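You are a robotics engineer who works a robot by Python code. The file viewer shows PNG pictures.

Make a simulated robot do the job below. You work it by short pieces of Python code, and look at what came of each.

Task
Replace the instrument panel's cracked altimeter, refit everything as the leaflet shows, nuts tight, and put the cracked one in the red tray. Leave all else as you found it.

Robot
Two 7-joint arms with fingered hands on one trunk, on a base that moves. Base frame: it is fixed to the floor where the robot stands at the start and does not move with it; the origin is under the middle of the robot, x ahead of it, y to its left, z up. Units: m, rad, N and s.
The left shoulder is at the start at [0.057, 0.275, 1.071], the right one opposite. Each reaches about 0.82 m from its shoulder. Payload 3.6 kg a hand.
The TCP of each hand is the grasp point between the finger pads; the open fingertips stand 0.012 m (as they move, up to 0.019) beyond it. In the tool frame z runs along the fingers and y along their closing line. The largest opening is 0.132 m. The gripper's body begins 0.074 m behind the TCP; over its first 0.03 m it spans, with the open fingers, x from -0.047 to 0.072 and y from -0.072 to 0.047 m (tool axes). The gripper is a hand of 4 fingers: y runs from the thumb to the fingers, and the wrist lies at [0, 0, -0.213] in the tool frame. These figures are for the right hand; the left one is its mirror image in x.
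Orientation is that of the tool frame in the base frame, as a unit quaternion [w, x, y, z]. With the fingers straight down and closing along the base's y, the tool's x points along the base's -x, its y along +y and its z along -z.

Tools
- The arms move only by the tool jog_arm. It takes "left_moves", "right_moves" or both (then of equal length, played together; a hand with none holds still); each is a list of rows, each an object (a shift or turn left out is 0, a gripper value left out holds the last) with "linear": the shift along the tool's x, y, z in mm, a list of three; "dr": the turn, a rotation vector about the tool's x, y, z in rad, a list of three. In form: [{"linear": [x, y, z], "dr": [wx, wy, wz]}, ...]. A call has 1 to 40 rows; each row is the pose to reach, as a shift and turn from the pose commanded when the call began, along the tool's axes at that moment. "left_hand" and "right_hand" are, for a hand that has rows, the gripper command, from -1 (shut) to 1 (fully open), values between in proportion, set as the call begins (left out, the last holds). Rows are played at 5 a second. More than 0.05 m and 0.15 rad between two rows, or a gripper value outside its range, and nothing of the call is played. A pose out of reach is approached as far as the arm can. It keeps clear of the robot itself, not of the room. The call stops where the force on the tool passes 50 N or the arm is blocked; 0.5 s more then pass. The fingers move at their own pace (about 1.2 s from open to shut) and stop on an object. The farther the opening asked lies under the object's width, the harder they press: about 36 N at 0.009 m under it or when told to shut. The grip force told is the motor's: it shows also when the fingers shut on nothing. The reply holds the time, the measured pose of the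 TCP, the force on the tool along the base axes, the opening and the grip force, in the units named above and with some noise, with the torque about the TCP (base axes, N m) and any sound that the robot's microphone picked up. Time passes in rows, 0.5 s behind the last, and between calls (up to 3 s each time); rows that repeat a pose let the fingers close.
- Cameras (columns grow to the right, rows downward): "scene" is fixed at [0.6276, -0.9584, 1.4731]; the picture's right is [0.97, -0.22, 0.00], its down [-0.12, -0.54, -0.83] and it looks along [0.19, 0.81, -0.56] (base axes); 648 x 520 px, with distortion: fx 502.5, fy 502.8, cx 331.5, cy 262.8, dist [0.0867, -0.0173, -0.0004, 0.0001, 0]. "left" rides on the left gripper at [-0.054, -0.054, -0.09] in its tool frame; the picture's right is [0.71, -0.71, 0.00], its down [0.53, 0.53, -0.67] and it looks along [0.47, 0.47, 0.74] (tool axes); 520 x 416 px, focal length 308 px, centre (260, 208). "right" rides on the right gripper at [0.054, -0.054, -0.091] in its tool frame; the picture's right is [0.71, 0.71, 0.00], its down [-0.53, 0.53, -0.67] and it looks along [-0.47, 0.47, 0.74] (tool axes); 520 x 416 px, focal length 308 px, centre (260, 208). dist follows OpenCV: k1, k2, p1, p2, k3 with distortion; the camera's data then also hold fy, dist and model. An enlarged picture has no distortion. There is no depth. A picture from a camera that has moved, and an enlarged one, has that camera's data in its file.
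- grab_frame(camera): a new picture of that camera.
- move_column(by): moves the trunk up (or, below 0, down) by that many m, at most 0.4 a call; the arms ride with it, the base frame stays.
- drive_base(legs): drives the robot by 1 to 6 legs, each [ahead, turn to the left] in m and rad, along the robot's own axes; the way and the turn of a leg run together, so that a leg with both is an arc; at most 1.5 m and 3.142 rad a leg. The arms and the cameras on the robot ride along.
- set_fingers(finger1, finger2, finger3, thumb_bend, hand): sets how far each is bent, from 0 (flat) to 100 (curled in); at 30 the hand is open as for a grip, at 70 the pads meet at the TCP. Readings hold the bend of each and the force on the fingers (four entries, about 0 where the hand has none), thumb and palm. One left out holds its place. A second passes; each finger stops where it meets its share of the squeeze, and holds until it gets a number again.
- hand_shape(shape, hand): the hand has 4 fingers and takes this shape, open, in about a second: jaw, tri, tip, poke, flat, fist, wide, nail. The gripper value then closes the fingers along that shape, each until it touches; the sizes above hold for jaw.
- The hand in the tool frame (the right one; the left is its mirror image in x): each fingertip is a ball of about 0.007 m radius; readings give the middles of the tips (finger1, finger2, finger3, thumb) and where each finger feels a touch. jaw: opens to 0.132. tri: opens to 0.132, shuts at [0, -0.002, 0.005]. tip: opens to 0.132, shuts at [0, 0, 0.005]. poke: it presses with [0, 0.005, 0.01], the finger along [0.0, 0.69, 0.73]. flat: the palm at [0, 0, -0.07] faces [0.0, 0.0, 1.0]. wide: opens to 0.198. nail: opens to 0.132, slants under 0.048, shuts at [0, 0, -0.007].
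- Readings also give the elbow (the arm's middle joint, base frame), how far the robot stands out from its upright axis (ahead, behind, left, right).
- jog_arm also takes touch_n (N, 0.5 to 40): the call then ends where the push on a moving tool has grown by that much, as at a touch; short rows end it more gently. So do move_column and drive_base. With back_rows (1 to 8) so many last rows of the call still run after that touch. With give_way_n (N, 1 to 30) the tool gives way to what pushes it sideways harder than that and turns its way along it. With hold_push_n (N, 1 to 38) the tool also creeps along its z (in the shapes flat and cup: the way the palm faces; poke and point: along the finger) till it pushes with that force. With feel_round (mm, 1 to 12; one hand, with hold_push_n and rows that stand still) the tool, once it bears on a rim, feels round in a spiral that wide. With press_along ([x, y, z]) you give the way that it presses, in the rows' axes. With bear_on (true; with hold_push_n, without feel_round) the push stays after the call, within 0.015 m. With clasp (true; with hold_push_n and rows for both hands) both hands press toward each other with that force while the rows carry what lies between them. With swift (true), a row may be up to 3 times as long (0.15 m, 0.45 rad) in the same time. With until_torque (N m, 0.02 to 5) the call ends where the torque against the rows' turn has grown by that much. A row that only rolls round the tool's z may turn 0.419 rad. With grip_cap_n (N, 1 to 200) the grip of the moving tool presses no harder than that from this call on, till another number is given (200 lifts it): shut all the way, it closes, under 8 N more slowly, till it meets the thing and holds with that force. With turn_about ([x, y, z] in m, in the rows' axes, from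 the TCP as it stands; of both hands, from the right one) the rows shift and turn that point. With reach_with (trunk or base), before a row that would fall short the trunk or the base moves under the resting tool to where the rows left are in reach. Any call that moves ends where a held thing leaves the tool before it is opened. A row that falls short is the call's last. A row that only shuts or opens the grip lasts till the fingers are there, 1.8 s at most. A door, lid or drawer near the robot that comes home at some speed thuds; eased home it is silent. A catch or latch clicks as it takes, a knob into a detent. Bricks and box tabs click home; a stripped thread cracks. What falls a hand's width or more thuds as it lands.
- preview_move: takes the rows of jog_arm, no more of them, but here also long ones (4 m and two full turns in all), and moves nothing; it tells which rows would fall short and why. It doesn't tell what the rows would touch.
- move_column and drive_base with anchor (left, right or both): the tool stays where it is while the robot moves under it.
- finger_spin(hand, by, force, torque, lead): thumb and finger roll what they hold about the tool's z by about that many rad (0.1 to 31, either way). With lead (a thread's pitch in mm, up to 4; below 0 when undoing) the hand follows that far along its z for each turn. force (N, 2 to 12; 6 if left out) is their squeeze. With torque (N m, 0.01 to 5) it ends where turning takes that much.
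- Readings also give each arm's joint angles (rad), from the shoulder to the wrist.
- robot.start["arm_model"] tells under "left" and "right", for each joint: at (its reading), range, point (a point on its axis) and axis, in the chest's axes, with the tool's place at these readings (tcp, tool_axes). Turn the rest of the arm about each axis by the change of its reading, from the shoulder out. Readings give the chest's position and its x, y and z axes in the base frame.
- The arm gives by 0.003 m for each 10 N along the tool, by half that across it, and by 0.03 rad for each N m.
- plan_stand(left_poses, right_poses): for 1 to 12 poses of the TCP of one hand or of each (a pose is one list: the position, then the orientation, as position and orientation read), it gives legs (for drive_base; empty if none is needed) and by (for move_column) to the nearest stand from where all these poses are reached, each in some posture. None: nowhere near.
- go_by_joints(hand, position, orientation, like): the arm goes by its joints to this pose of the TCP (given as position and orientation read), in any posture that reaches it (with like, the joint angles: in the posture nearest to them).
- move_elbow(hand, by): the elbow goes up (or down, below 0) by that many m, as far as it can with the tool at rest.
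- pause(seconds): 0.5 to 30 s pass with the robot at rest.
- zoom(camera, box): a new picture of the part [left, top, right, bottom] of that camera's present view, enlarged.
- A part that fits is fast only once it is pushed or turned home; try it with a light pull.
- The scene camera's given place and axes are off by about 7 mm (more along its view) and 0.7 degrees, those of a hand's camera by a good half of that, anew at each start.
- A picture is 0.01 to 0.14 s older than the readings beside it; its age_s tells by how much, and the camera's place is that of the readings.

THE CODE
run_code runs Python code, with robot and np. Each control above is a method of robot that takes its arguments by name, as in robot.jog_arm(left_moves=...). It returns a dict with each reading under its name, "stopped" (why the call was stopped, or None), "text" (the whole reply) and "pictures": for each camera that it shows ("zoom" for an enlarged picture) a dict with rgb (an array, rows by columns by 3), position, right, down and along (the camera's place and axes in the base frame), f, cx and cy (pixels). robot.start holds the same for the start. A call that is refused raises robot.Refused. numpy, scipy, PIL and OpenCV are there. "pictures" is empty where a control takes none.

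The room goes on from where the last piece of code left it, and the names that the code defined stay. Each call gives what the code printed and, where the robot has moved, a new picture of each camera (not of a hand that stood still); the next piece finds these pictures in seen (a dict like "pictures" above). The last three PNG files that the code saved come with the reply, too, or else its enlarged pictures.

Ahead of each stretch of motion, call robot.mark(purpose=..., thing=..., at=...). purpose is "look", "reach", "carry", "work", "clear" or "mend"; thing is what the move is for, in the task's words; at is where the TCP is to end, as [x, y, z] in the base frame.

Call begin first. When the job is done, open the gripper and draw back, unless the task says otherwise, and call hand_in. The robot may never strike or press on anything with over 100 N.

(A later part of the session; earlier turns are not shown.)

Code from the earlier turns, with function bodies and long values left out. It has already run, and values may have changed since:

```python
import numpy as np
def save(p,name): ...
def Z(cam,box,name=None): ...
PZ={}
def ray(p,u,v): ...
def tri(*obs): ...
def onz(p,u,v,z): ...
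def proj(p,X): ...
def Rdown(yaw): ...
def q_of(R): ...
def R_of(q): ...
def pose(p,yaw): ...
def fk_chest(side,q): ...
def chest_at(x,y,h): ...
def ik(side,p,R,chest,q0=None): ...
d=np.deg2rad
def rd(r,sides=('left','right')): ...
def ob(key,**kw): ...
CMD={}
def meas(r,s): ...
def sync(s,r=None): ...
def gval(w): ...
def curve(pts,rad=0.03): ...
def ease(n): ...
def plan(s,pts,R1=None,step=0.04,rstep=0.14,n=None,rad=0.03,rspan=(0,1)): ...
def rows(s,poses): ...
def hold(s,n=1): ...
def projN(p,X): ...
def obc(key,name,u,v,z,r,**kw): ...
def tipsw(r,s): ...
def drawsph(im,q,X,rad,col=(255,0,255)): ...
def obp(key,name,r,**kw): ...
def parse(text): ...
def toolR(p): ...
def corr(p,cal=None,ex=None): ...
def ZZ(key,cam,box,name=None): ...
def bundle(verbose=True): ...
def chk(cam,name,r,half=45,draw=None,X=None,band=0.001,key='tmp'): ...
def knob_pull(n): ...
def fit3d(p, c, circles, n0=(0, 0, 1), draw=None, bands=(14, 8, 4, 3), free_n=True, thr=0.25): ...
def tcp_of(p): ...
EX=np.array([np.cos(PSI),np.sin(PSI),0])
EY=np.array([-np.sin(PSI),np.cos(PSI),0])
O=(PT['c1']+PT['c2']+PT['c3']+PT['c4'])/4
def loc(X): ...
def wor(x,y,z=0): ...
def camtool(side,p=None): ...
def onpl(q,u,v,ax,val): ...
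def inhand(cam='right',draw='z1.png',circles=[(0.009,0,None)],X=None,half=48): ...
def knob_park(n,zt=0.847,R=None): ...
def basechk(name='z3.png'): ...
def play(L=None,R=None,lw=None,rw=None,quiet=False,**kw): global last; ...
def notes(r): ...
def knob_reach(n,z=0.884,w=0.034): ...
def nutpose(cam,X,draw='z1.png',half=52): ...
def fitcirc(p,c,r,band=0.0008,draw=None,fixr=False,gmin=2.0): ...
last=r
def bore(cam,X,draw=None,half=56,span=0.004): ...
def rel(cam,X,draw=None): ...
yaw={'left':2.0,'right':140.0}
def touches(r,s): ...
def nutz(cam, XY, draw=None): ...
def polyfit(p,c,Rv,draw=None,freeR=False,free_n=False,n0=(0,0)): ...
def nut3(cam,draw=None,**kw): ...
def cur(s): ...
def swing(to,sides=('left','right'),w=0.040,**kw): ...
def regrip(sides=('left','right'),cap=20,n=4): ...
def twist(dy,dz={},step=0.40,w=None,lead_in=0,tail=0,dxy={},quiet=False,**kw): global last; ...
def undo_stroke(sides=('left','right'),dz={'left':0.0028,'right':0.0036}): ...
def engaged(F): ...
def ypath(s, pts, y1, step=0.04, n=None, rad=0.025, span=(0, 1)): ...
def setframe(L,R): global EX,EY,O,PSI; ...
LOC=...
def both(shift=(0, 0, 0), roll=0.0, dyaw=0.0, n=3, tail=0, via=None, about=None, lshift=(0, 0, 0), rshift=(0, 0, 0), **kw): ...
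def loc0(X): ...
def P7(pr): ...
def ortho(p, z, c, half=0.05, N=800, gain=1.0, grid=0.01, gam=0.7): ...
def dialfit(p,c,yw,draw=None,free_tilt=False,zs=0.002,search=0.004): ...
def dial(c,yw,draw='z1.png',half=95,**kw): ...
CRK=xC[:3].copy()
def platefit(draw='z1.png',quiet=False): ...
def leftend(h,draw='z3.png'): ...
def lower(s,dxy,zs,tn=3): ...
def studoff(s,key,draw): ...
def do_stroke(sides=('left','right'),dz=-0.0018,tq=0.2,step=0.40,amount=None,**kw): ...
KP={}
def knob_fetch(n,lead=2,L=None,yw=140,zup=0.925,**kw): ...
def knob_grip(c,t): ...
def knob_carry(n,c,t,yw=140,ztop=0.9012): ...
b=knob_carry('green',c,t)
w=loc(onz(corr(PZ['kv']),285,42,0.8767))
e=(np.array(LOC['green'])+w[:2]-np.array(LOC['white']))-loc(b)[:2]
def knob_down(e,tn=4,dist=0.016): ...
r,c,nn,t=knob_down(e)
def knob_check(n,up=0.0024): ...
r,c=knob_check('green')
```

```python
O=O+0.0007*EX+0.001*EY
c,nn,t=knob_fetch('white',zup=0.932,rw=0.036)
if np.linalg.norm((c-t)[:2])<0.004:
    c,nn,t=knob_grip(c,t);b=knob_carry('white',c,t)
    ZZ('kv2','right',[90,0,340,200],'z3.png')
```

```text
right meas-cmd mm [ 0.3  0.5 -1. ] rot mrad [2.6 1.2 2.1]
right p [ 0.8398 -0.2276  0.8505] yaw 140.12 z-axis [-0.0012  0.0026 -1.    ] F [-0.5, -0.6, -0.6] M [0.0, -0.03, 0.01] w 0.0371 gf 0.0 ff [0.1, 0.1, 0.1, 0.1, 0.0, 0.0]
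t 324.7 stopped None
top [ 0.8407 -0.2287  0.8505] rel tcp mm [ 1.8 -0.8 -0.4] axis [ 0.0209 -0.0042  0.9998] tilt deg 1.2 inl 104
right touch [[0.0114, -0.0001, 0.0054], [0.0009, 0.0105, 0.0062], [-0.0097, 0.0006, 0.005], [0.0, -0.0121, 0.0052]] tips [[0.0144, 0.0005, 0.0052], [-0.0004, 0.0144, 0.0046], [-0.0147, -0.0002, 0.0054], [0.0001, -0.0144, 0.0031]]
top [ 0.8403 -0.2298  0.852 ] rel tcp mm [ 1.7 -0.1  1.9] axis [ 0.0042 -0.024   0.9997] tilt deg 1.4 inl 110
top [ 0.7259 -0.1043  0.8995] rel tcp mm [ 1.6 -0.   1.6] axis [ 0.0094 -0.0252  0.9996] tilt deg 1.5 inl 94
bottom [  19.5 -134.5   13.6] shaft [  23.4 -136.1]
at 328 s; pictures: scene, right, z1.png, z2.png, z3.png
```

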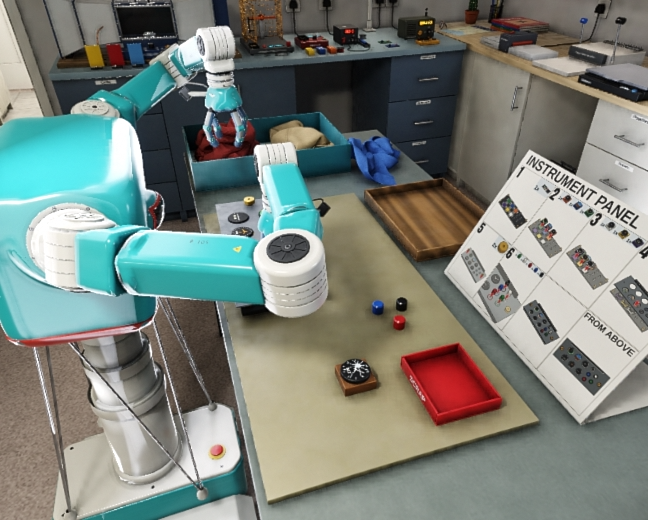

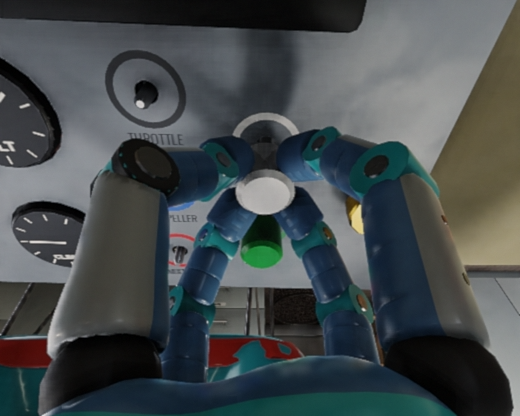

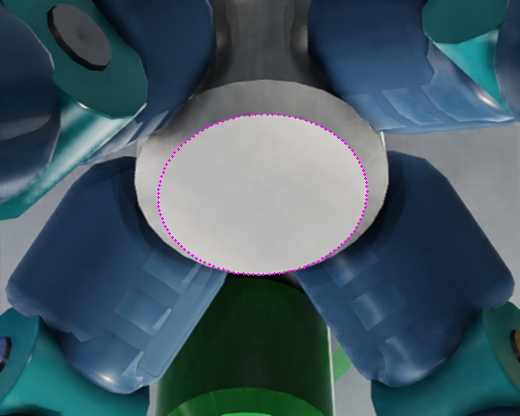

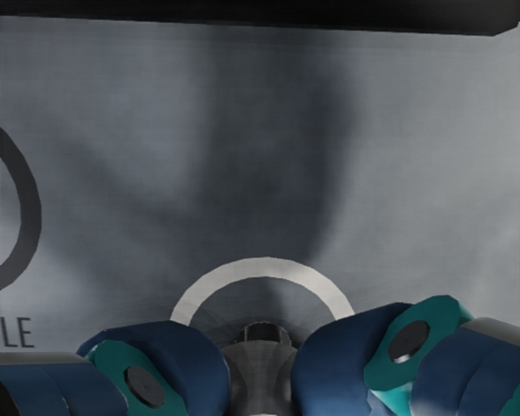

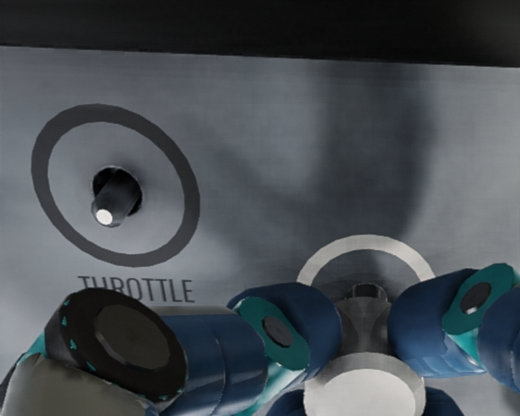

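```python
w=loc(onz(corr(PZ['kv2']),104,216,0.8767));print('black tip',w*1000,np.array(LOC['black'])*1000)
cg,rg=chk('right','g',0.009,X=wor(*LOC['green'],0.0205),half=30);print(loc(cg)*1000)
o1=w[:2]-np.array(LOC['black']);o2=loc(cg)[:2]-np.array(LOC['green'])
e=np.array(LOC['white'])+(o1*0.65+o2*0.35)-loc(b)[:2];print('needed',e*1000)
def knob_align(e):
    # the arm overshoots by about 2 mm where a small move reverses its last one
    dv=np.where(np.abs(e)<0.0007,0,np.sign(e)*np.maximum(np.abs(e)-0.0012,0.0003));p0,R0=CMD['right']
    r=play(R=[(p0+dv[0]*EX+dv[1]*EY-[0,0,0.001],R0)],quiet=True)
    c,nn,t=inhand(draw=None,X=cur('right')+[0,0,0.002]);b=c-0.019*nn;print('bottom',(loc(b)*1000).round(1));return b
tgt=loc(b)[:2]+e
b=knob_align(e);e=tgt-loc(b)[:2];print('rest',e*1000)
if np.abs(e).max()<0.0016:
    r,c,nn,t=knob_down(e)
    if 'snap' in r['text']:r,c=knob_check('white')
```

```text
black tip [ 43.7656 -87.2581   9.8   ] [ 45.7 -87.9]
g [ 0.6744 -0.1072  0.8874] d mm [-3.3  0.4  0. ] r 9.11 113
[ -31.8976 -135.5773   20.5   ]
needed [ 1.4859 -1.0127]
top [ 0.7277 -0.1046  0.8974] rel tcp mm [ 1.6 -0.   1.6] axis [ 0.0083 -0.0254  0.9996] tilt deg 1.5 inl 101
bottom [  21.3 -134.9   11.5]
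rest [-0.3524 -0.633 ]
right meas-cmd mm [-0.6 -2.4  4.1] rot mrad [2.6 1.2 2.1]
right p [ 0.7277 -0.1068  0.8864] yaw 140.12 z-axis [-0.0012  0.0026 -1.    ] F [2.2, -0.9, -0.2] M [0.01, 0.02, 0.0] w 0.0191 gf 14.9 ff [13.1, 13.7, 12.1, 0.0, 12.9, 0.0]
t 331.1 stopped stopped in row 7 (right hand): the force on the tool changed by as much as was asked; the commanded pose now lies on the row's line, as far along as the tool got
  NOTE ['heard: snap']
top [ 0.7289 -0.1063  0.8876] rel tcp mm [1.8 0.1 1.7] axis [ 0.016  -0.0035  0.9999] tilt deg 0.9 inl 99
top loc [  22.6 -137.2   20.7]
right p [ 0.7277 -0.1068  0.8863] yaw 140.12 z-axis [-0.0012  0.0026 -1.    ] F [1.4, 0.0, 0.7] M [-0.01, 0.04, -0.03] w 0.0195 gf 14.9 ff [13.5, 14.7, 12.6, 0.0, 14.2, 0.0]
t 332.1 stopped stopped in row 2 (right hand): the force on the tool changed by as much as was asked; the commanded pose now lies on the row's line, as far along as the tool got
pull [1.4, 0.0, 0.7] True False
top [ 0.729  -0.1063  0.8876] rel tcp mm [1.8 0.1 1.9] axis [ 0.0134 -0.0034  0.9999] tilt deg 0.8 inl 98
top loc [  22.6 -137.1   20.7]
at 332 s; pictures: scene, right, z1.png
```

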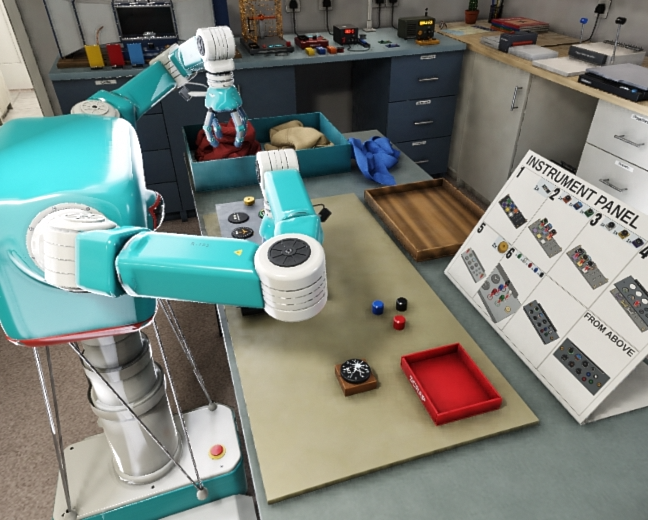

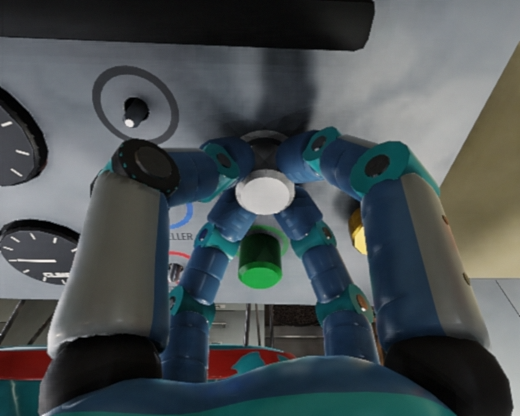

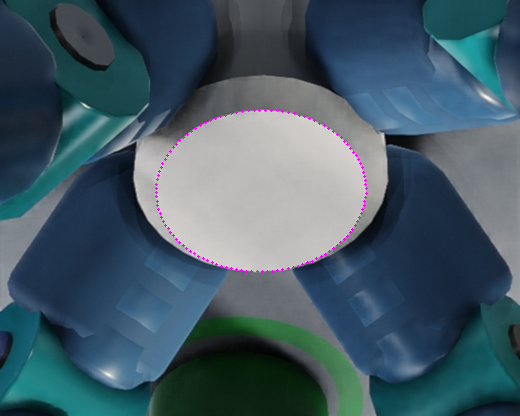

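```python
O=O-0.0007*EX-0.001*EY
def tipfind(n,draw=None):
    # the flat tip of a bare shaft, as a small circle
    cc,rr=chk('right',n+' tip',0.0015,X=wor(*LOC[n],0.0098),half=18,band=0.0006,draw=draw);return loc(cc)[:2]-np.array(LOC[n]),rr
c,nn,t=knob_fetch('red',zup=0.932,rw=0.036)
if np.linalg.norm((c-t)[:2])<0.004:
    c,nn,t=knob_grip(c,t);b=knob_carry('red',c,t)
    print(tipfind('blue','z3.png'))
```

```text
right meas-cmd mm [-1.   0.2  0.2] rot mrad [2.6 1.2 4. ]
right p [ 0.9162 -0.2747  0.8517] yaw 140.23 z-axis [-0.0012  0.0026 -1.    ] F [0.5, -0.6, 0.2] M [-0.02, 0.0, 0.0] w 0.0376 gf 0.1 ff [0.1, 0.0, 0.0, 0.1, 0.0, 0.0]
t 335.9 stopped None
top [ 0.9165 -0.2759  0.8514] rel tcp mm [ 1.  -0.6 -0.6] axis [ 0.0172 -0.0122  0.9998] tilt deg 1.2 inl 97
right touch [[0.0124, 0.0003, 0.0049], [-0.0004, 0.01, 0.005], [-0.0104, 0.0006, 0.0047], [0.0006, -0.011, 0.0058]] tips [[0.0151, -0.0003, 0.0046], [0.0004, 0.0138, 0.0047], [-0.0138, 0.0003, 0.0056], [-0.0003, -0.0152, 0.0054]]
top [ 0.9179 -0.2754  0.8523] rel tcp mm [1.9 0.  1.8] axis [ 0.0119 -0.0022  0.9999] tilt deg 0.7 inl 107
top [ 0.65   -0.0596  0.8999] rel tcp mm [2.  0.1 1.9] axis [0.0136 0.0027 0.9999] tilt deg 0.8 inl 101
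bottom [-53.7 -86.   14. ] shaft [-50.9 -88.1]
blue tip [ 0.7011 -0.059   0.8767] d mm [0.2 0.4 0. ] r 1.30 115
(array([0.0002, 0.0004]), np.float64(0.0012970284630519952))
at 341 s; pictures: scene, right, z1.png, z2.png, z3.png
```

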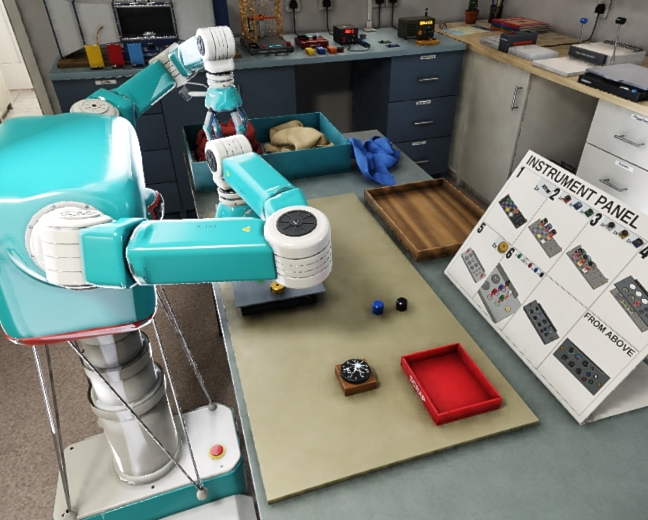

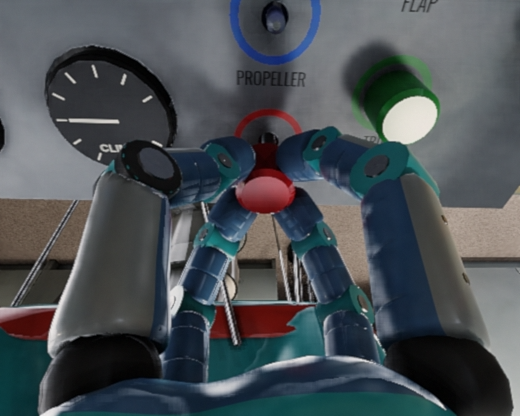

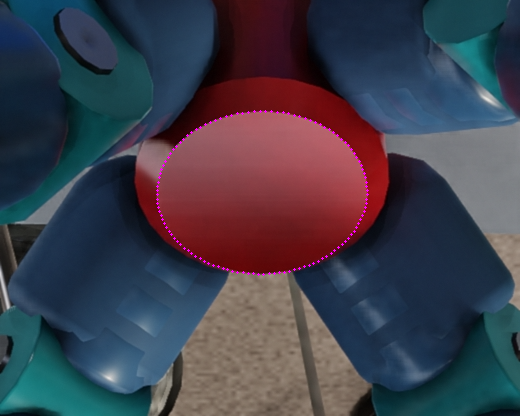

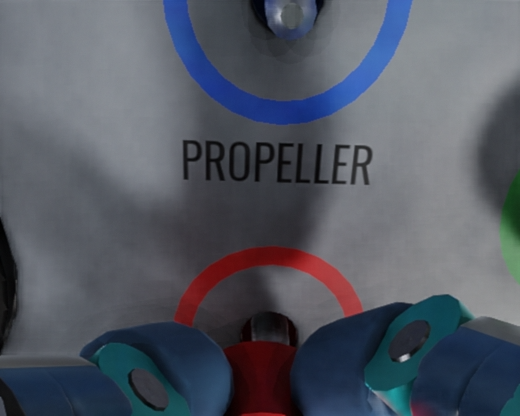

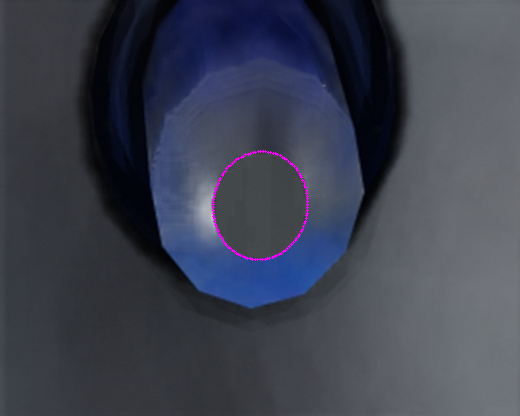

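```python
def knob_fit(n,b,o):
    tgt=np.array(LOC[n])+o;e=tgt-loc(b)[:2];print('needed',e*1000)
    if np.abs(e).max()>0.0013:
        b=knob_align(e);e=tgt-loc(b)[:2];print('rest',e*1000)
    if np.abs(e).max()>0.0018:return False
    r,c,nn,t=knob_down(e)
    if 'snap' not in r['text']:return False
    r,c=knob_check(n);return 'pop' not in r['text'] and abs(loc(c)[2]-0.0206)<0.0015
ok=knob_fit('red',b,np.array([0.0002,0.0004]));print(ok)
if ok:
    c,nn,t=knob_fetch('blue',zup=0.932,rw=0.036)
    if np.linalg.norm((c-t)[:2])<0.004:
        c,nn,t=knob_grip(c,t);b=knob_carry('blue',c+[-0.0015,0.001,0],t)
        o,rr=tipfind('black','z3.png');print(o,rr)
```

```text
needed [ 3.0161 -1.6684]
top [ 0.6517 -0.0598  0.8991] rel tcp mm [2.1 0.1 1.9] axis [0.0104 0.0028 0.9999] tilt deg 0.6 inl 103
bottom [-51.9 -86.3  13.2]
rest [ 1.2099 -1.4484]
right meas-cmd mm [-1.7  1.2  1.7] rot mrad [-0.7 -1.9 -6.1]
right p [ 0.6514 -0.0605  0.8841] yaw 139.65 z-axis [ 0.0019 -0.0007 -1.    ] F [-1.0, 0.1, -0.1] M [0.01, 0.0, 0.02] w 0.0185 gf 15.0 ff [12.6, 13.3, 13.5, 0.1, 13.7, 0.0]
t 343.1 stopped stopped in row 7 (right hand): the force on the tool changed by as much as was asked; the commanded pose now lies on the row's line, as far along as the tool got
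  NOTE ['heard: snap']
top [ 0.6526 -0.0609  0.8864] rel tcp mm [ 1.9 -0.1  1.8] axis [0.0056 0.0013 1.    ] tilt deg 0.3 inl 97
top loc [-50.9 -87.3  19.5]
right p [ 0.6514 -0.0605  0.884 ] yaw 139.51 z-axis [ 0.0019 -0.0007 -1.    ] F [-0.4, -1.4, 0.8] M [0.02, 0.01, -0.01] w 0.0185 gf 15.0 ff [13.6, 13.1, 13.1, 0.0, 14.1, 0.0]
t 344.1 stopped stopped in row 3 (right hand): the force on the tool changed by as much as was asked; the commanded pose now lies on the row's line, as far along as the tool got
pull [-0.4, -1.4, 0.8] True False
top [ 0.6526 -0.0609  0.8864] rel tcp mm [ 1.9 -0.1  1.8] axis [ 0.0066 -0.001   1.    ] tilt deg 0.4 inl 94
top loc [-50.9 -87.3  19.5]
True
right meas-cmd mm [ 1.3  1.5 -2.3] rot mrad [1.4 3.8 2.1]
right p [ 0.8929 -0.2217  0.8492] yaw 140.12 z-axis [-0.0038  0.0014 -1.    ] F [-1.1, -0.2, -0.4] M [-0.03, -0.01, -0.01] w 0.0369 gf 0.1 ff [0.0, 0.0, 0.0, 0.0, 0.0, 0.0]
t 348.1 stopped None
top [ 0.8919 -0.2245  0.8509] rel tcp mm [-0.6 -2.8  1. ] axis [ 0.0035 -0.0016  1.    ] tilt deg 0.2 inl 103
right touch [[0.0097, -0.0004, 0.005], [0.0001, 0.0097, 0.0057], [-0.0116, 0.0, 0.0052], [-0.0007, -0.0111, 0.0041]] tips [[0.0138, 0.0007, 0.0042], [0.0001, 0.0141, 0.005], [-0.015, 0.0006, 0.0048], [0.0001, -0.0148, 0.0053]]
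top [ 0.8927 -0.2232  0.8522] rel tcp mm [0.6 0.5 1.2] axis [ 0.0013 -0.0091  1.    ] tilt deg 0.5 inl 113
top [ 0.6997 -0.0597  0.9017] rel tcp mm [0.7 0.6 1.5] axis [ 0.0159 -0.0057  0.9999] tilt deg 1.0 inl 111
bottom [ -4.1 -88.1  15.8] shaft [ -2.6 -88. ]
black tip [ 0.7485 -0.0573  0.8767] d mm [-0.7 -0.2  0. ] r 1.32 115
[-0.0007 -0.0002] 0.001317358707743211
at 352 s; pictures: scene, right, z1.png, z2.png, z3.png
```

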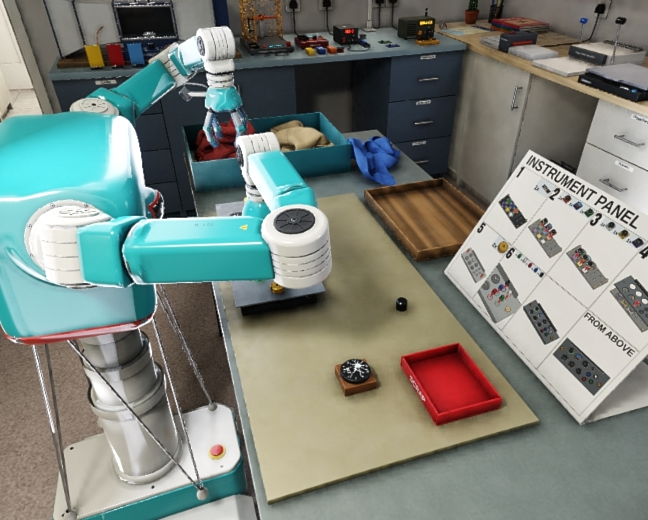

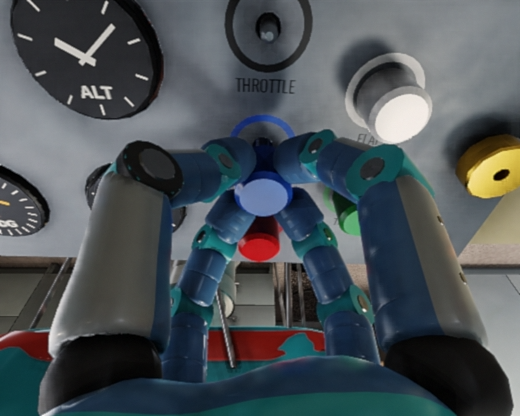

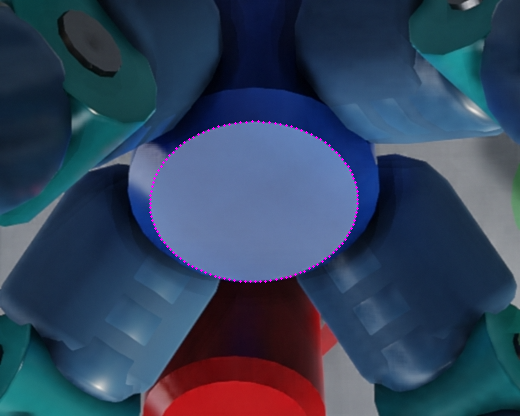

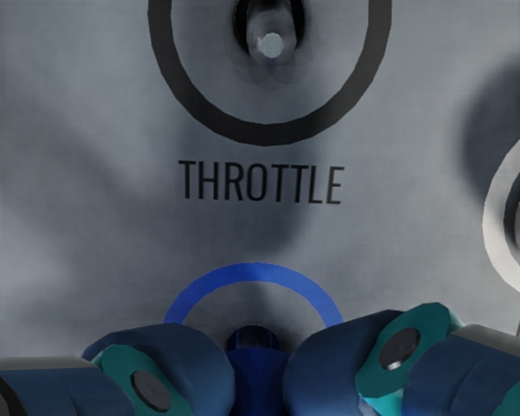

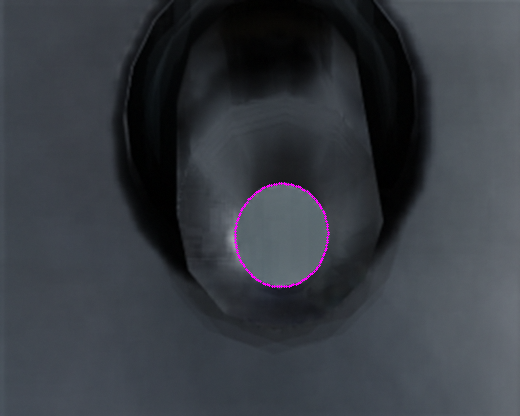

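```python
def knob_fit(n,b,o):
    tgt=np.array(LOC[n])+o;e=tgt-loc(b)[:2];print('needed',e*1000)
    if np.abs(e).max()>0.0013:
        b=knob_align(e);e=tgt-loc(b)[:2];print('rest',e*1000)
    if np.abs(e).max()>0.0018:return False
    r,c,nn,t=knob_down(e,dist=loc(b)[2]+0.003)
    if 'snap' not in r['text']:return False
    r,c=knob_check(n);return 'pop' not in r['text'] and abs(loc(c)[2]-0.0206)<0.0016
ok=knob_fit('blue',b,o);print(ok)
if ok:
    c,nn,t=knob_fetch('black',zup=0.932,rw=0.034,yw=132)
    if np.linalg.norm((c-t)[:2])<0.004:
        c,nn,t=knob_grip(c+[0,0,0.001],t);b=knob_carry('black',c+[-0.001,0.001,0],t,yw=132);rd(last,['right'])
        ZZ('kv2','right',[150,20,400,220],'z3.png')
```

```text
needed [ 0.7801 -0.0672]
right meas-cmd mm [-0.2  0.3  5.4] rot mrad [1.4 3.8 2.1]
right p [ 0.7016 -0.0596  0.8869] yaw 140.12 z-axis [-0.0038  0.0014 -1.    ] F [-2.1, -1.0, 1.8] M [0.04, 0.05, 0.02] w 0.0185 gf 14.7 ff [13.2, 14.0, 14.0, 0.0, 13.8, 0.1]
t 354.5 stopped stopped in row 8 (right hand): the force on the tool changed by as much as was asked; the commanded pose now lies on the row's line, as far along as the tool got
  NOTE ['heard: snap']
top [ 0.7011 -0.059   0.888 ] rel tcp mm [0.4 0.6 1.7] axis [ 0.0073 -0.0021  1.    ] tilt deg 0.4 inl 108
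top loc [ -2.4 -87.7  21.1]
right p [ 0.7016 -0.0596  0.8868] yaw 140.12 z-axis [-0.0038  0.0014 -1.    ] F [-3.6, -0.3, 2.4] M [-0.02, 0.04, 0.0] w 0.0185 gf 15.0 ff [13.1, 14.1, 14.1, 0.0, 13.7, 0.0]
t 355.8 stopped stopped in row 4 (right hand): the force on the tool changed by as much as was asked; the commanded pose now lies on the row's line, as far along as the tool got
pull [-3.6, -0.3, 2.4] True False
top [ 0.7011 -0.059   0.888 ] rel tcp mm [0.4 0.7 1.7] axis [ 0.0075 -0.0008  1.    ] tilt deg 0.4 inl 109
top loc [ -2.4 -87.7  21.1]
True
right meas-cmd mm [ 1.6  3.  -1.4] rot mrad [-1.6 -3.7  3.5]
right p [ 0.9422 -0.221   0.8501] yaw 132.20 z-axis [ 0.0037 -0.0016 -1.    ] F [0.3, 0.1, 0.0] M [-0.02, -0.01, 0.0] w 0.0349 gf 0.2 ff [0.0, 0.0, 0.0, 0.0, 0.0, 0.1]
t 359.9 stopped None
top [ 0.9397 -0.2263  0.851 ] rel tcp mm [-1.8 -5.4  0.7] axis [ 0.0006 -0.0022  1.    ] tilt deg 0.1 inl 117
at 360 s; pictures: scene, right, z1.png
```

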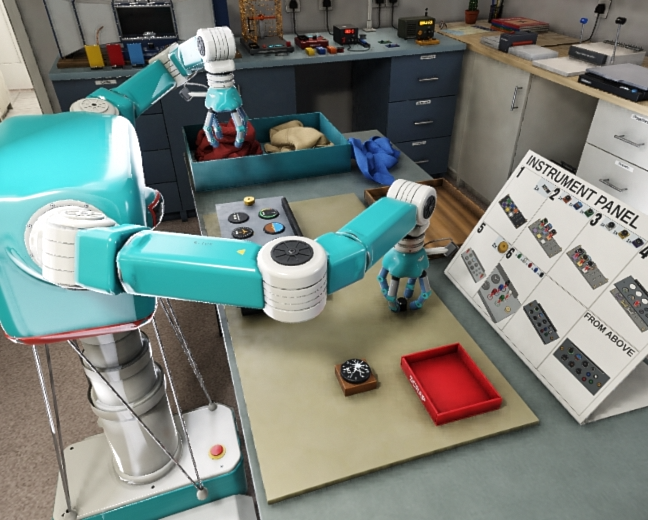

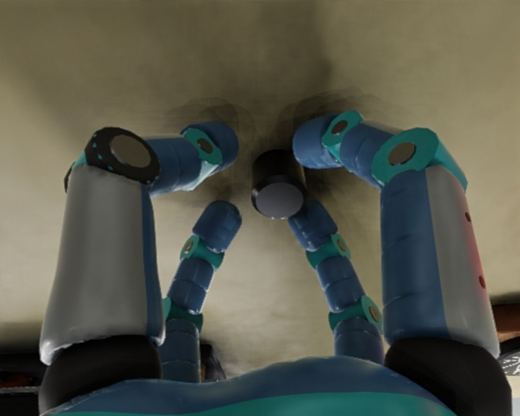

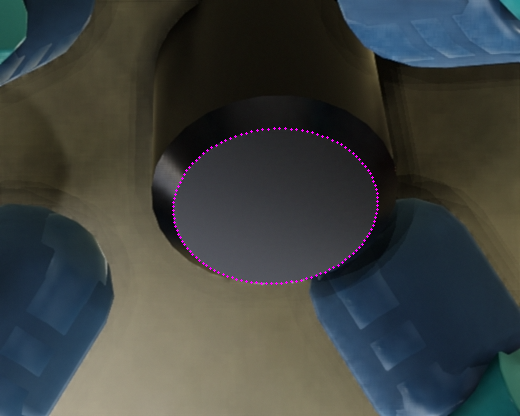

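```python
r=play(R=[(CMD['right'][0]+[-0.0008,-0.0038,0],CMD['right'][1])],quiet=True)
c,nn,t=inhand(X=c,draw=None)
c,nn,t=knob_grip(c+[0,0,0.0008],t);b=knob_carry('black',c+[-0.001,0.001,0],t,yw=132);rd(last,['right'])
ZZ('kv2','right',[150,20,400,220],'z3.png');
```

```text
top [ 0.9389 -0.2258  0.8501] rel tcp mm [-0.6 -1.  -0.1] axis [ 0.0025 -0.0036  1.    ] tilt deg 0.3 inl 111
right touch [[0.0101, 0.0001, 0.0043], [0.0005, 0.0092, 0.0064], [-0.0117, 0.0007, 0.0061], [0.0004, -0.0111, 0.0057]] tips [[0.0144, 0.0004, 0.0051], [-0.0007, 0.014, 0.005], [-0.0151, 0.0001, 0.0049], [-0.0002, -0.015, 0.0044]]
top [ 0.941  -0.2257  0.8518] rel tcp mm [1.  0.5 1. ] axis [-0.0071  0.0044  1.    ] tilt deg 0.5 inl 115
top [ 0.7491 -0.055   0.9008] rel tcp mm [1.3 0.7 1.1] axis [-0.0146  0.0092  0.9999] tilt deg 1.0 inl 111
bottom [ 46.  -86.   14.9] shaft [ 45.7 -87.9]
right p [ 0.748  -0.0561  0.8992] yaw 132.20 z-axis [ 0.0057 -0.0069 -1.    ] F [1.1, 0.1, -0.1] M [-0.01, 0.0, -0.01] w 0.0175 gf 10.0 ff [8.3, 10.8, 9.4, 0.1, 10.3, 0.0]
t 364.5 stopped None
at 364 s; pictures: scene, right, z1.png, z2.png, z3.png
```

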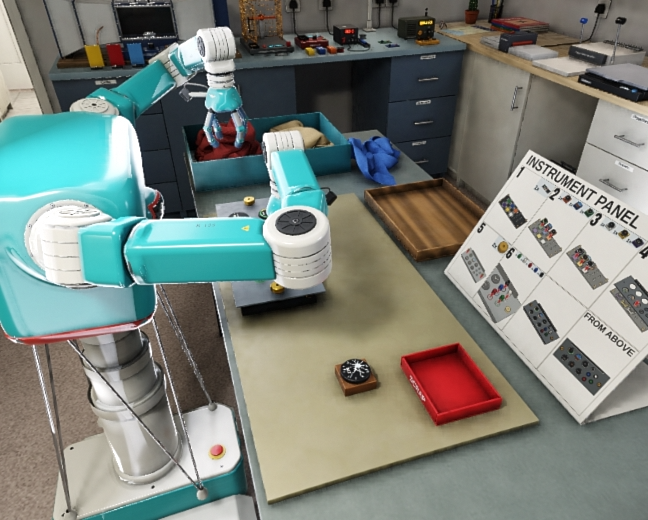

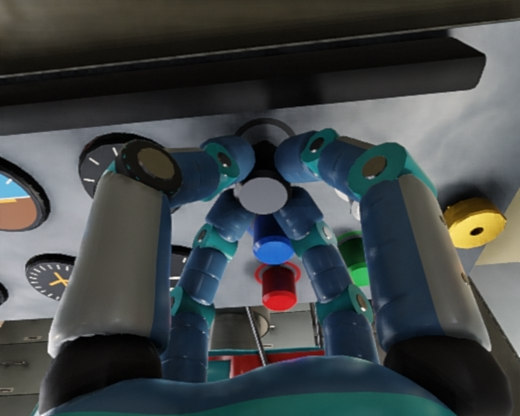

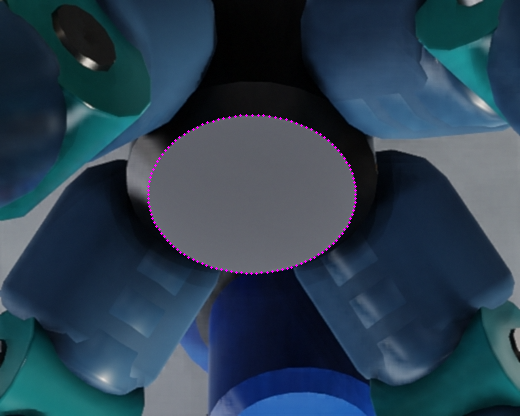

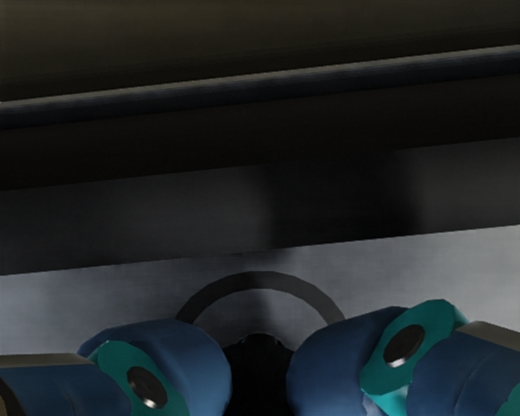

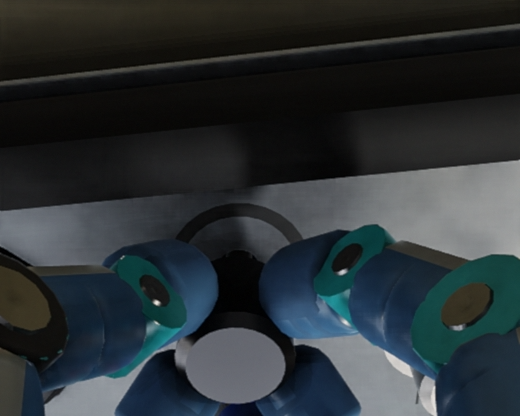

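```python
cc,rr,inl=fitcirc(PZ['kv'],wor(*LOC['black']),0.0155,band=0.0012,fixr=True,gmin=3);print((loc(cc)*1000).round(1),inl)
cb,_=chk('right','red',0.009,X=wor(*LOC['red'],0.0205),half=22);print(loc(cb)*1000)
o=np.array([0.0,0.0003])
ok=knob_fit('black',b,o);print(ok);touches(last,'right')
```

```text
[ 45.5 -86.9   0. ] 45
red [ 0.651  -0.0607  0.8874] d mm [-1.6  1.   0. ] r 9.06 106
[-52.4427 -87.0694  20.5   ]
needed [-0.2986 -1.5875]
top [ 0.7496 -0.056   0.8994] rel tcp mm [1.3 0.7 1.1] axis [-0.0117  0.0075  0.9999] tilt deg 0.8 inl 113
bottom [ 46.4 -87.   13.5]
rest [-0.7057 -0.5894]
right meas-cmd mm [-0.2  2.5  8.2] rot mrad [-7.1 -1.2  6.2]
right p [ 0.7489 -0.0555  0.8914] yaw 132.35 z-axis [ 0.0012 -0.0071 -1.    ] F [-2.3, 0.7, -0.6] M [-0.01, 0.04, -0.02] w 0.0179 gf 13.1 ff [9.3, 14.4, 12.3, 0.0, 12.8, 0.0]
t 366.7 stopped stopped in row 5 (right hand): the force on the tool changed by as much as was asked; the commanded pose now lies on the row's line, as far along as the tool got
top [ 0.7495 -0.0553  0.8926] rel tcp mm [1.5 0.6 1.3] axis [0.011  0.0111 0.9999] tilt deg 0.9 inl 111
top loc [ 46.1 -86.2  25.7]
False
right touch [[0.0096, 0.0002, 0.005], [0.0, 0.01, 0.0056], [-0.0111, 0.0002, 0.0051], [-0.0002, -0.0111, 0.0052]] tips [[0.0144, 0.0004, 0.0051], [-0.0007, 0.014, 0.005], [-0.0151, 0.0001, 0.0049], [-0.0002, -0.015, 0.0044]]
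at 367 s; pictures: scene, right, z1.png
```

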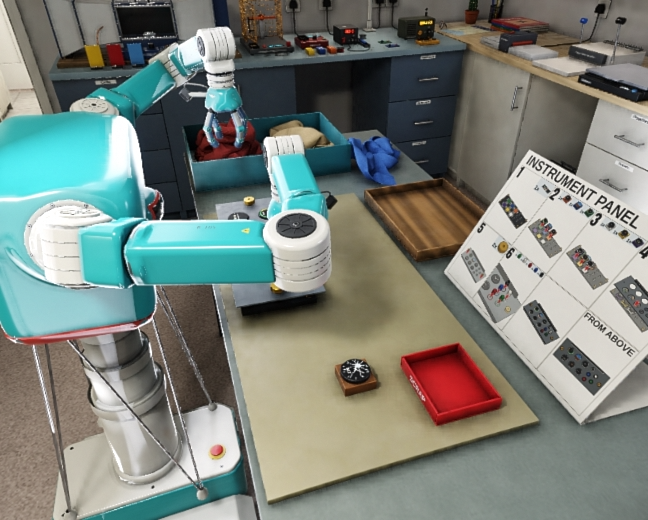

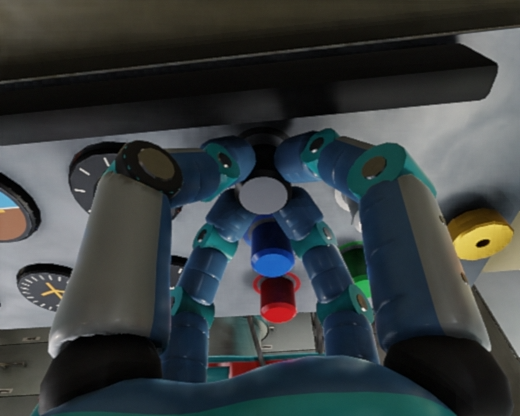

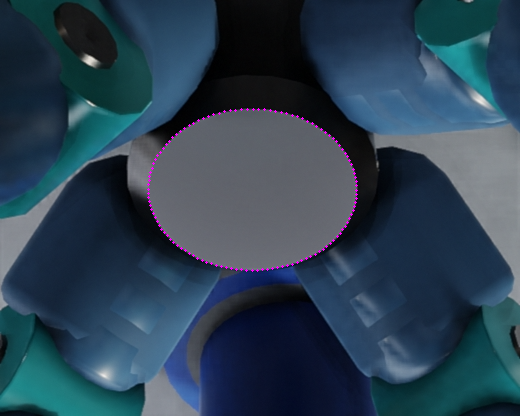

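```python
p0,R0=CMD['right'];dv=-0.0004*EX-0.0003*EY
r=play(R=[(p0+dv-[0,0,z],R0) for z in(0.001,0.003,0.005,0.007,0.0085)],touch_n=7);touches(r,'right')
c,nn,t=inhand(draw='z1.png',X=cur('right')+[0,0,0.002]);print('top loc',(loc(c)*1000).round(1))
if 'snap' in r['text']:r,c=knob_check('black')
```

```text
right meas-cmd mm [-0.7  1.5  3.4] rot mrad [-1.6 -3.7  6.2]
right p [ 0.748  -0.0568  0.8863] yaw 132.35 z-axis [ 0.0037 -0.0016 -1.    ] F [-3.0, 2.3, 3.5] M [0.03, 0.02, 0.01] w 0.0179 gf 15.3 ff [11.0, 16.5, 15.0, 0.1, 15.4, 0.1]
t 368.2 stopped None
  NOTE ['heard: snap']
right touch [[0.0102, -0.0004, 0.0047], [0.0003, 0.01, 0.0046], [-0.0112, -0.0003, 0.0049], [0.0002, -0.011, 0.0048]] tips [[0.0142, 0.0, 0.0059], [-0.0003, 0.0134, 0.005], [-0.0151, 0.0001, 0.0049], [-0.0002, -0.015, 0.0044]]
top [ 0.7483 -0.057   0.8873] rel tcp mm [1.2 0.6 1.6] axis [ 0.001  -0.0044  1.    ] tilt deg 0.3 inl 115
top loc [ 44.8 -87.7  20.4]
pull [-2.81, 1.31, -1.01] False False
top [ 0.7484 -0.057   0.8874] rel tcp mm [1.4 0.5 1.4] axis [-0.0008 -0.0044  1.    ] tilt deg 0.3 inl 111
top loc [ 45.  -87.8  20.5]
at 370 s; pictures: scene, right, z1.png
```

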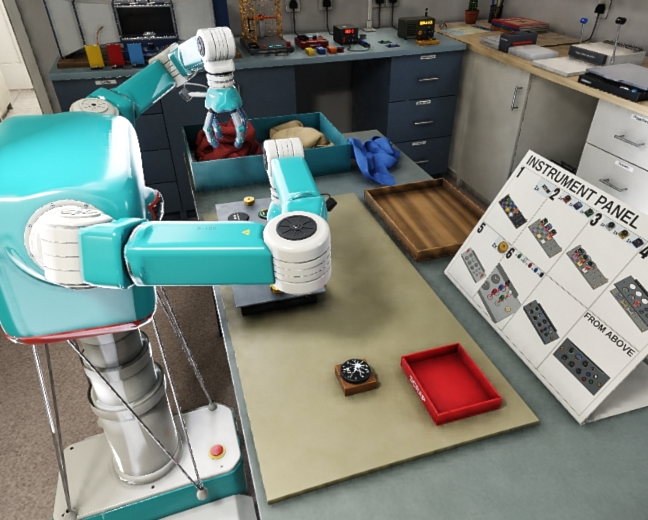

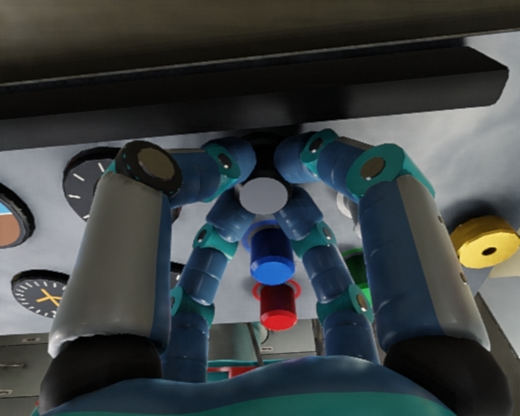

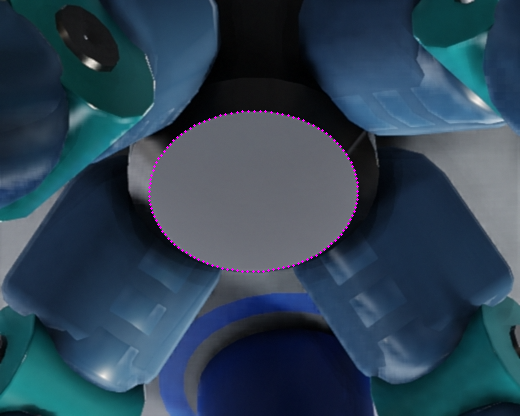

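```python
p=ZZ('s16','scene',[325,348,391,401]);xC=dialfit(p,CRK,d(4.5),None,zs=0.0002)
p=ZZ('s17','scene',[385,330,520,440]);print('tray unchanged, mean diff',np.abs(p['rgb'].astype(float)/p['rgb'].mean()-PZ['sB']['rgb']/PZ['sB']['rgb'].mean()).mean())
robot.mark(purpose='clear',thing='black knob',at=[0.748,-0.057,0.912])
p0,R0=CMD['right']
r=play(R=hold('right',2)+[(p0+[0,0,z],R0) for z in(0.005,0.015,0.027)],rw=0.027,quiet=True)
robot.mark(purpose='reach',thing='cracked altimeter',at=[float(CRK[0]),float(CRK[1]),0.861])
p0=CMD['right'][0];g=CRK+[0.001,0.001,0]
r=play(R=ypath('right',[(p0[0],p0[1]-0.01,0.94),(g[0],g[1],0.93),g+[0,0,0.014]],184.5,rad=0.035),rw=0.060);yaw['right']=184.5
xC,t=dial(CRK,d(4.5))
```

```text
dial [ 0.7999 -0.3881  0.8598] loc [  81.5 -420.9   -7.1] yaw 5.08 tilt 0.00 -0.00 ticks 10 res [2.3 2.9 3.5 3.1 0.9 0.1 0.3 0.7 3.9 5. ]
tray unchanged, mean diff 0.03459849937940828
right meas-cmd mm [1.  1.7 0.5] rot mrad [0.  0.  7.5]
right p [ 0.801  -0.3854  0.8743] yaw -175.07 z-axis [ 0.  0. -1.] F [0.5, 0.3, 0.0] M [-0.01, -0.01, -0.03] w 0.0596 gf 0.0 ff [0.0, 0.0, 0.0, 0.0, 0.0, 0.0]
t 374.6 stopped None
dial [ 0.7993 -0.3873  0.8598] loc [  81.1 -420.    -7.1] yaw 4.96 tilt 0.00 0.00 ticks 9 res [0.2 4.1 4.5 3.7 0.1 0.2 0.3 0.3 2.2]
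   rel tcp mm [ -1.1  -1.  -14.9]
at 375 s; pictures: scene, right, z1.png
```

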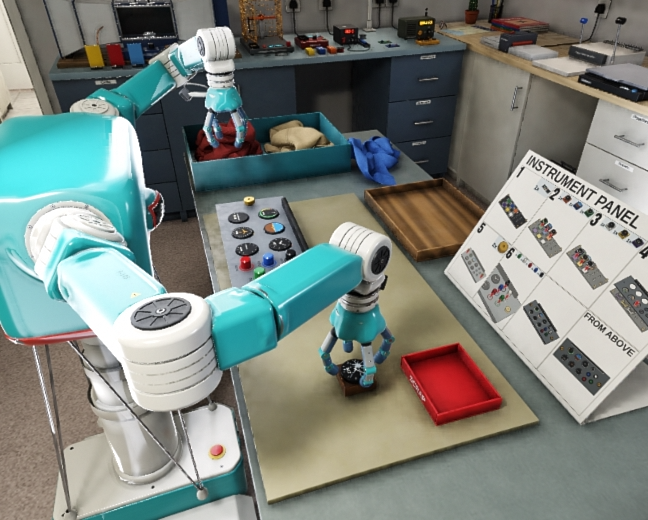

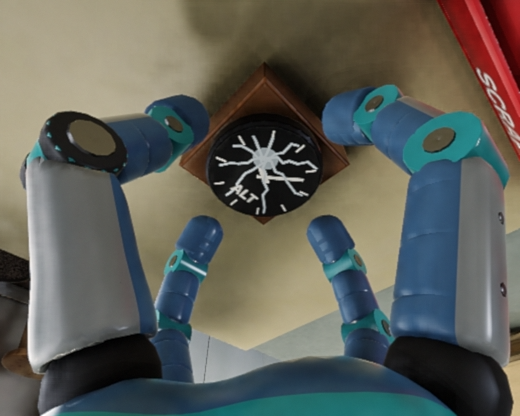

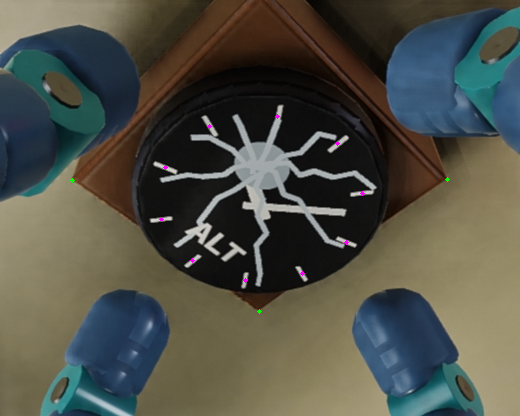

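```python
p0,R0=CMD['right'];dv=np.array([-0.0004,-0.0004,-0.0138])
r=play(R=[(p0+dv*b,R0) for b in(0.25,0.6,0.9,1)],quiet=True)
r=play(R=hold('right',5),rw=0,grip_cap_n=20);touches(r,'right')
xC,t=dial(CRK,d(4.5),draw=None)
TR=np.array([0.944,-0.4355])
robot.mark(purpose='carry',thing='cracked altimeter',at=[0.944,-0.4355,0.864])
p0=CMD['right'][0];tg=TR+(p0-xC[:3])[:2]
P=ypath('right',[(p0[0],p0[1],0.915),(*tg,0.915),(*tg,0.892)],184.5,rad=0.02,step=0.03)
pv=robot.preview_move(right_moves=rows('right',P))['text'].split('\n')[0];print(pv)
if 'every row' in pv and min(r['right_finger forces'][i] for i in(0,1,2,4))>3:
    r=play(R=P);xC,t=dial(np.r_[TR,0.891],d(4.5),free_tilt=True);ZZ('s18','scene',[385,300,520,440],'z2.png')
```

```text
right meas-cmd mm [1.6 0.7 2.1] rot mrad [0.  0.  5.5]
right p [ 0.8012 -0.3868  0.8621] yaw -175.19 z-axis [ 0.  0. -1.] F [-0.5, 0.0, -0.1] M [0.0, 0.0, 0.0] w 0.0459 gf 20.1 ff [16.4, 19.5, 19.4, 0.1, 16.6, 0.0]
t 377.8 stopped None
right touch [[0.024, 0.0007, 0.0048], [-0.0015, 0.0261, 0.0052], [-0.0262, 0.0014, 0.005], [-0.0011, -0.0235, 0.0046]] tips [[0.0273, -0.0005, 0.0037], [0.0007, 0.0302, 0.0048], [-0.0295, 0.0001, 0.0055], [0.0005, -0.0269, 0.0037]]
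dial [ 0.8006 -0.3878  0.8604] loc [  82.2 -420.6   -6.5] yaw 4.69 tilt 0.00 0.00 ticks 9 res [0.6 4.4 5.  3.8 0.2 0.1 0.2 0.3 3.4]
   rel tcp mm [-0.7 -0.8 -2. ]
every row is in reach
right meas-cmd mm [1.8 1.1 1.1] rot mrad [0.  0.  5.5]
right p [ 0.9449 -0.4341  0.8931] yaw -175.19 z-axis [ 0.  0. -1.] F [0.1, 0.3, -0.5] M [0.02, 0.0, 0.0] w 0.0459 gf 20.4 ff [15.9, 19.4, 19.5, 0.0, 16.2, 0.1]
t 380.3 stopped None
dial [ 0.9441 -0.4362  0.8908] loc [ 223.5 -475.3   23.9] yaw 4.53 tilt 0.48 0.13 ticks 10 res [0.1 4.5 5.3 4.1 0.2 0.1 0.  0.1 3.7 3.2]
   rel tcp mm [-0.6 -1.  -2.1]
at 380 s; pictures: scene, right, z1.png, z2.png
```

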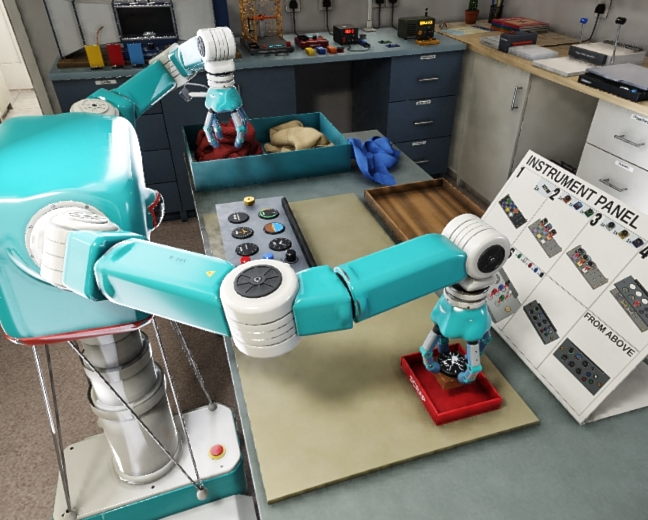

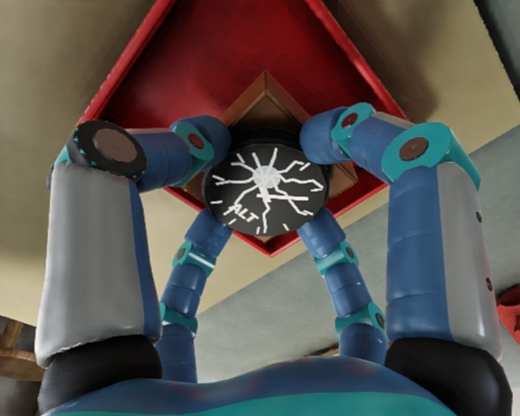

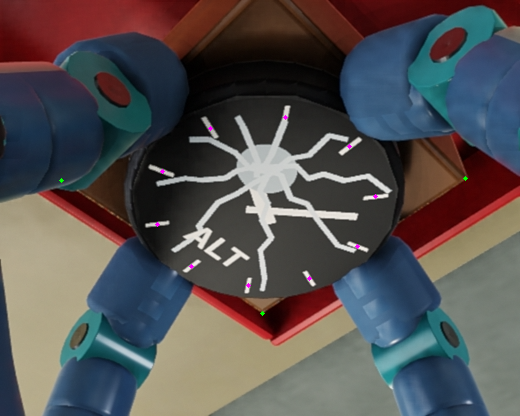

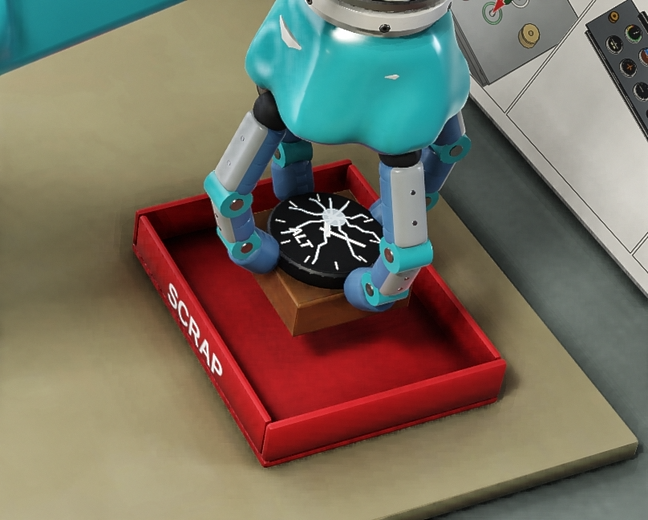

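```python
p0=CMD['right'][0]
r=play(R=plan('right',[p0-[0,0,0.034]],n=7),touch_n=2.5)
xC,t=dial(cur('right')-[0,0,0.002],d(4.5),free_tilt=True,draw=None)
if r['stopped'] and xC[2]<0.868:
    robot.mark(purpose='clear',thing='cracked altimeter',at=[0.53,-0.53,0.98])
    p0=CMD['right'][0]
    P=hold('right',2)+ypath('right',[(p0[0],p0[1],0.96),(0.53,-0.53,0.98)],150,rad=0.05,span=(0.2,1))
    pv=robot.preview_move(right_moves=rows('right',P))['text'].split('\n')[0];print(pv)
    if 'every row' in pv: r=play(R=P,rw=0.056)
    Z('scene',[205,190,335,320],'z1.png');Z('scene',[385,330,520,440],'z2.png');Z('scene',[225,245,330,325],'z3.png')
```

```text
right meas-cmd mm [2.5 0.7 7.2] rot mrad [-2.  -0.1  5.5]
right p [ 0.9456 -0.4345  0.8652] yaw -175.19 z-axis [ 0.0001 -0.002  -1.    ] F [0.4, -0.5, 0.7] M [-0.06, 0.05, -0.02] w 0.046 gf 19.6 ff [15.2, 19.6, 19.5, 0.0, 16.0, 0.1]
t 382.4 stopped stopped in row 7 (right hand): the force on the tool changed by as much as was asked; the commanded pose now lies on the row's line, as far along as the tool got
dial [ 0.9442 -0.4363  0.8637] loc [ 223.6 -475.5   -3.2] yaw 4.23 tilt 0.16 0.72 ticks 10 res [0.1 4.4 5.2 3.4 0.4 0.2 0.  0.3 3.6 3.3]
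   rel tcp mm [-0.6 -1.2 -2.2]
right hand would fall short: row 16, 17 (row 16: joint 2 at its end (1 is at the shoulder); short by 0.017 m and 0.017 rad; another posture of the arm reaches the last pose; with reach_with the robot looks for a place from which the rows are in reach)
at 382 s; pictures: scene, right, z1.png, z2.png, z3.png
```

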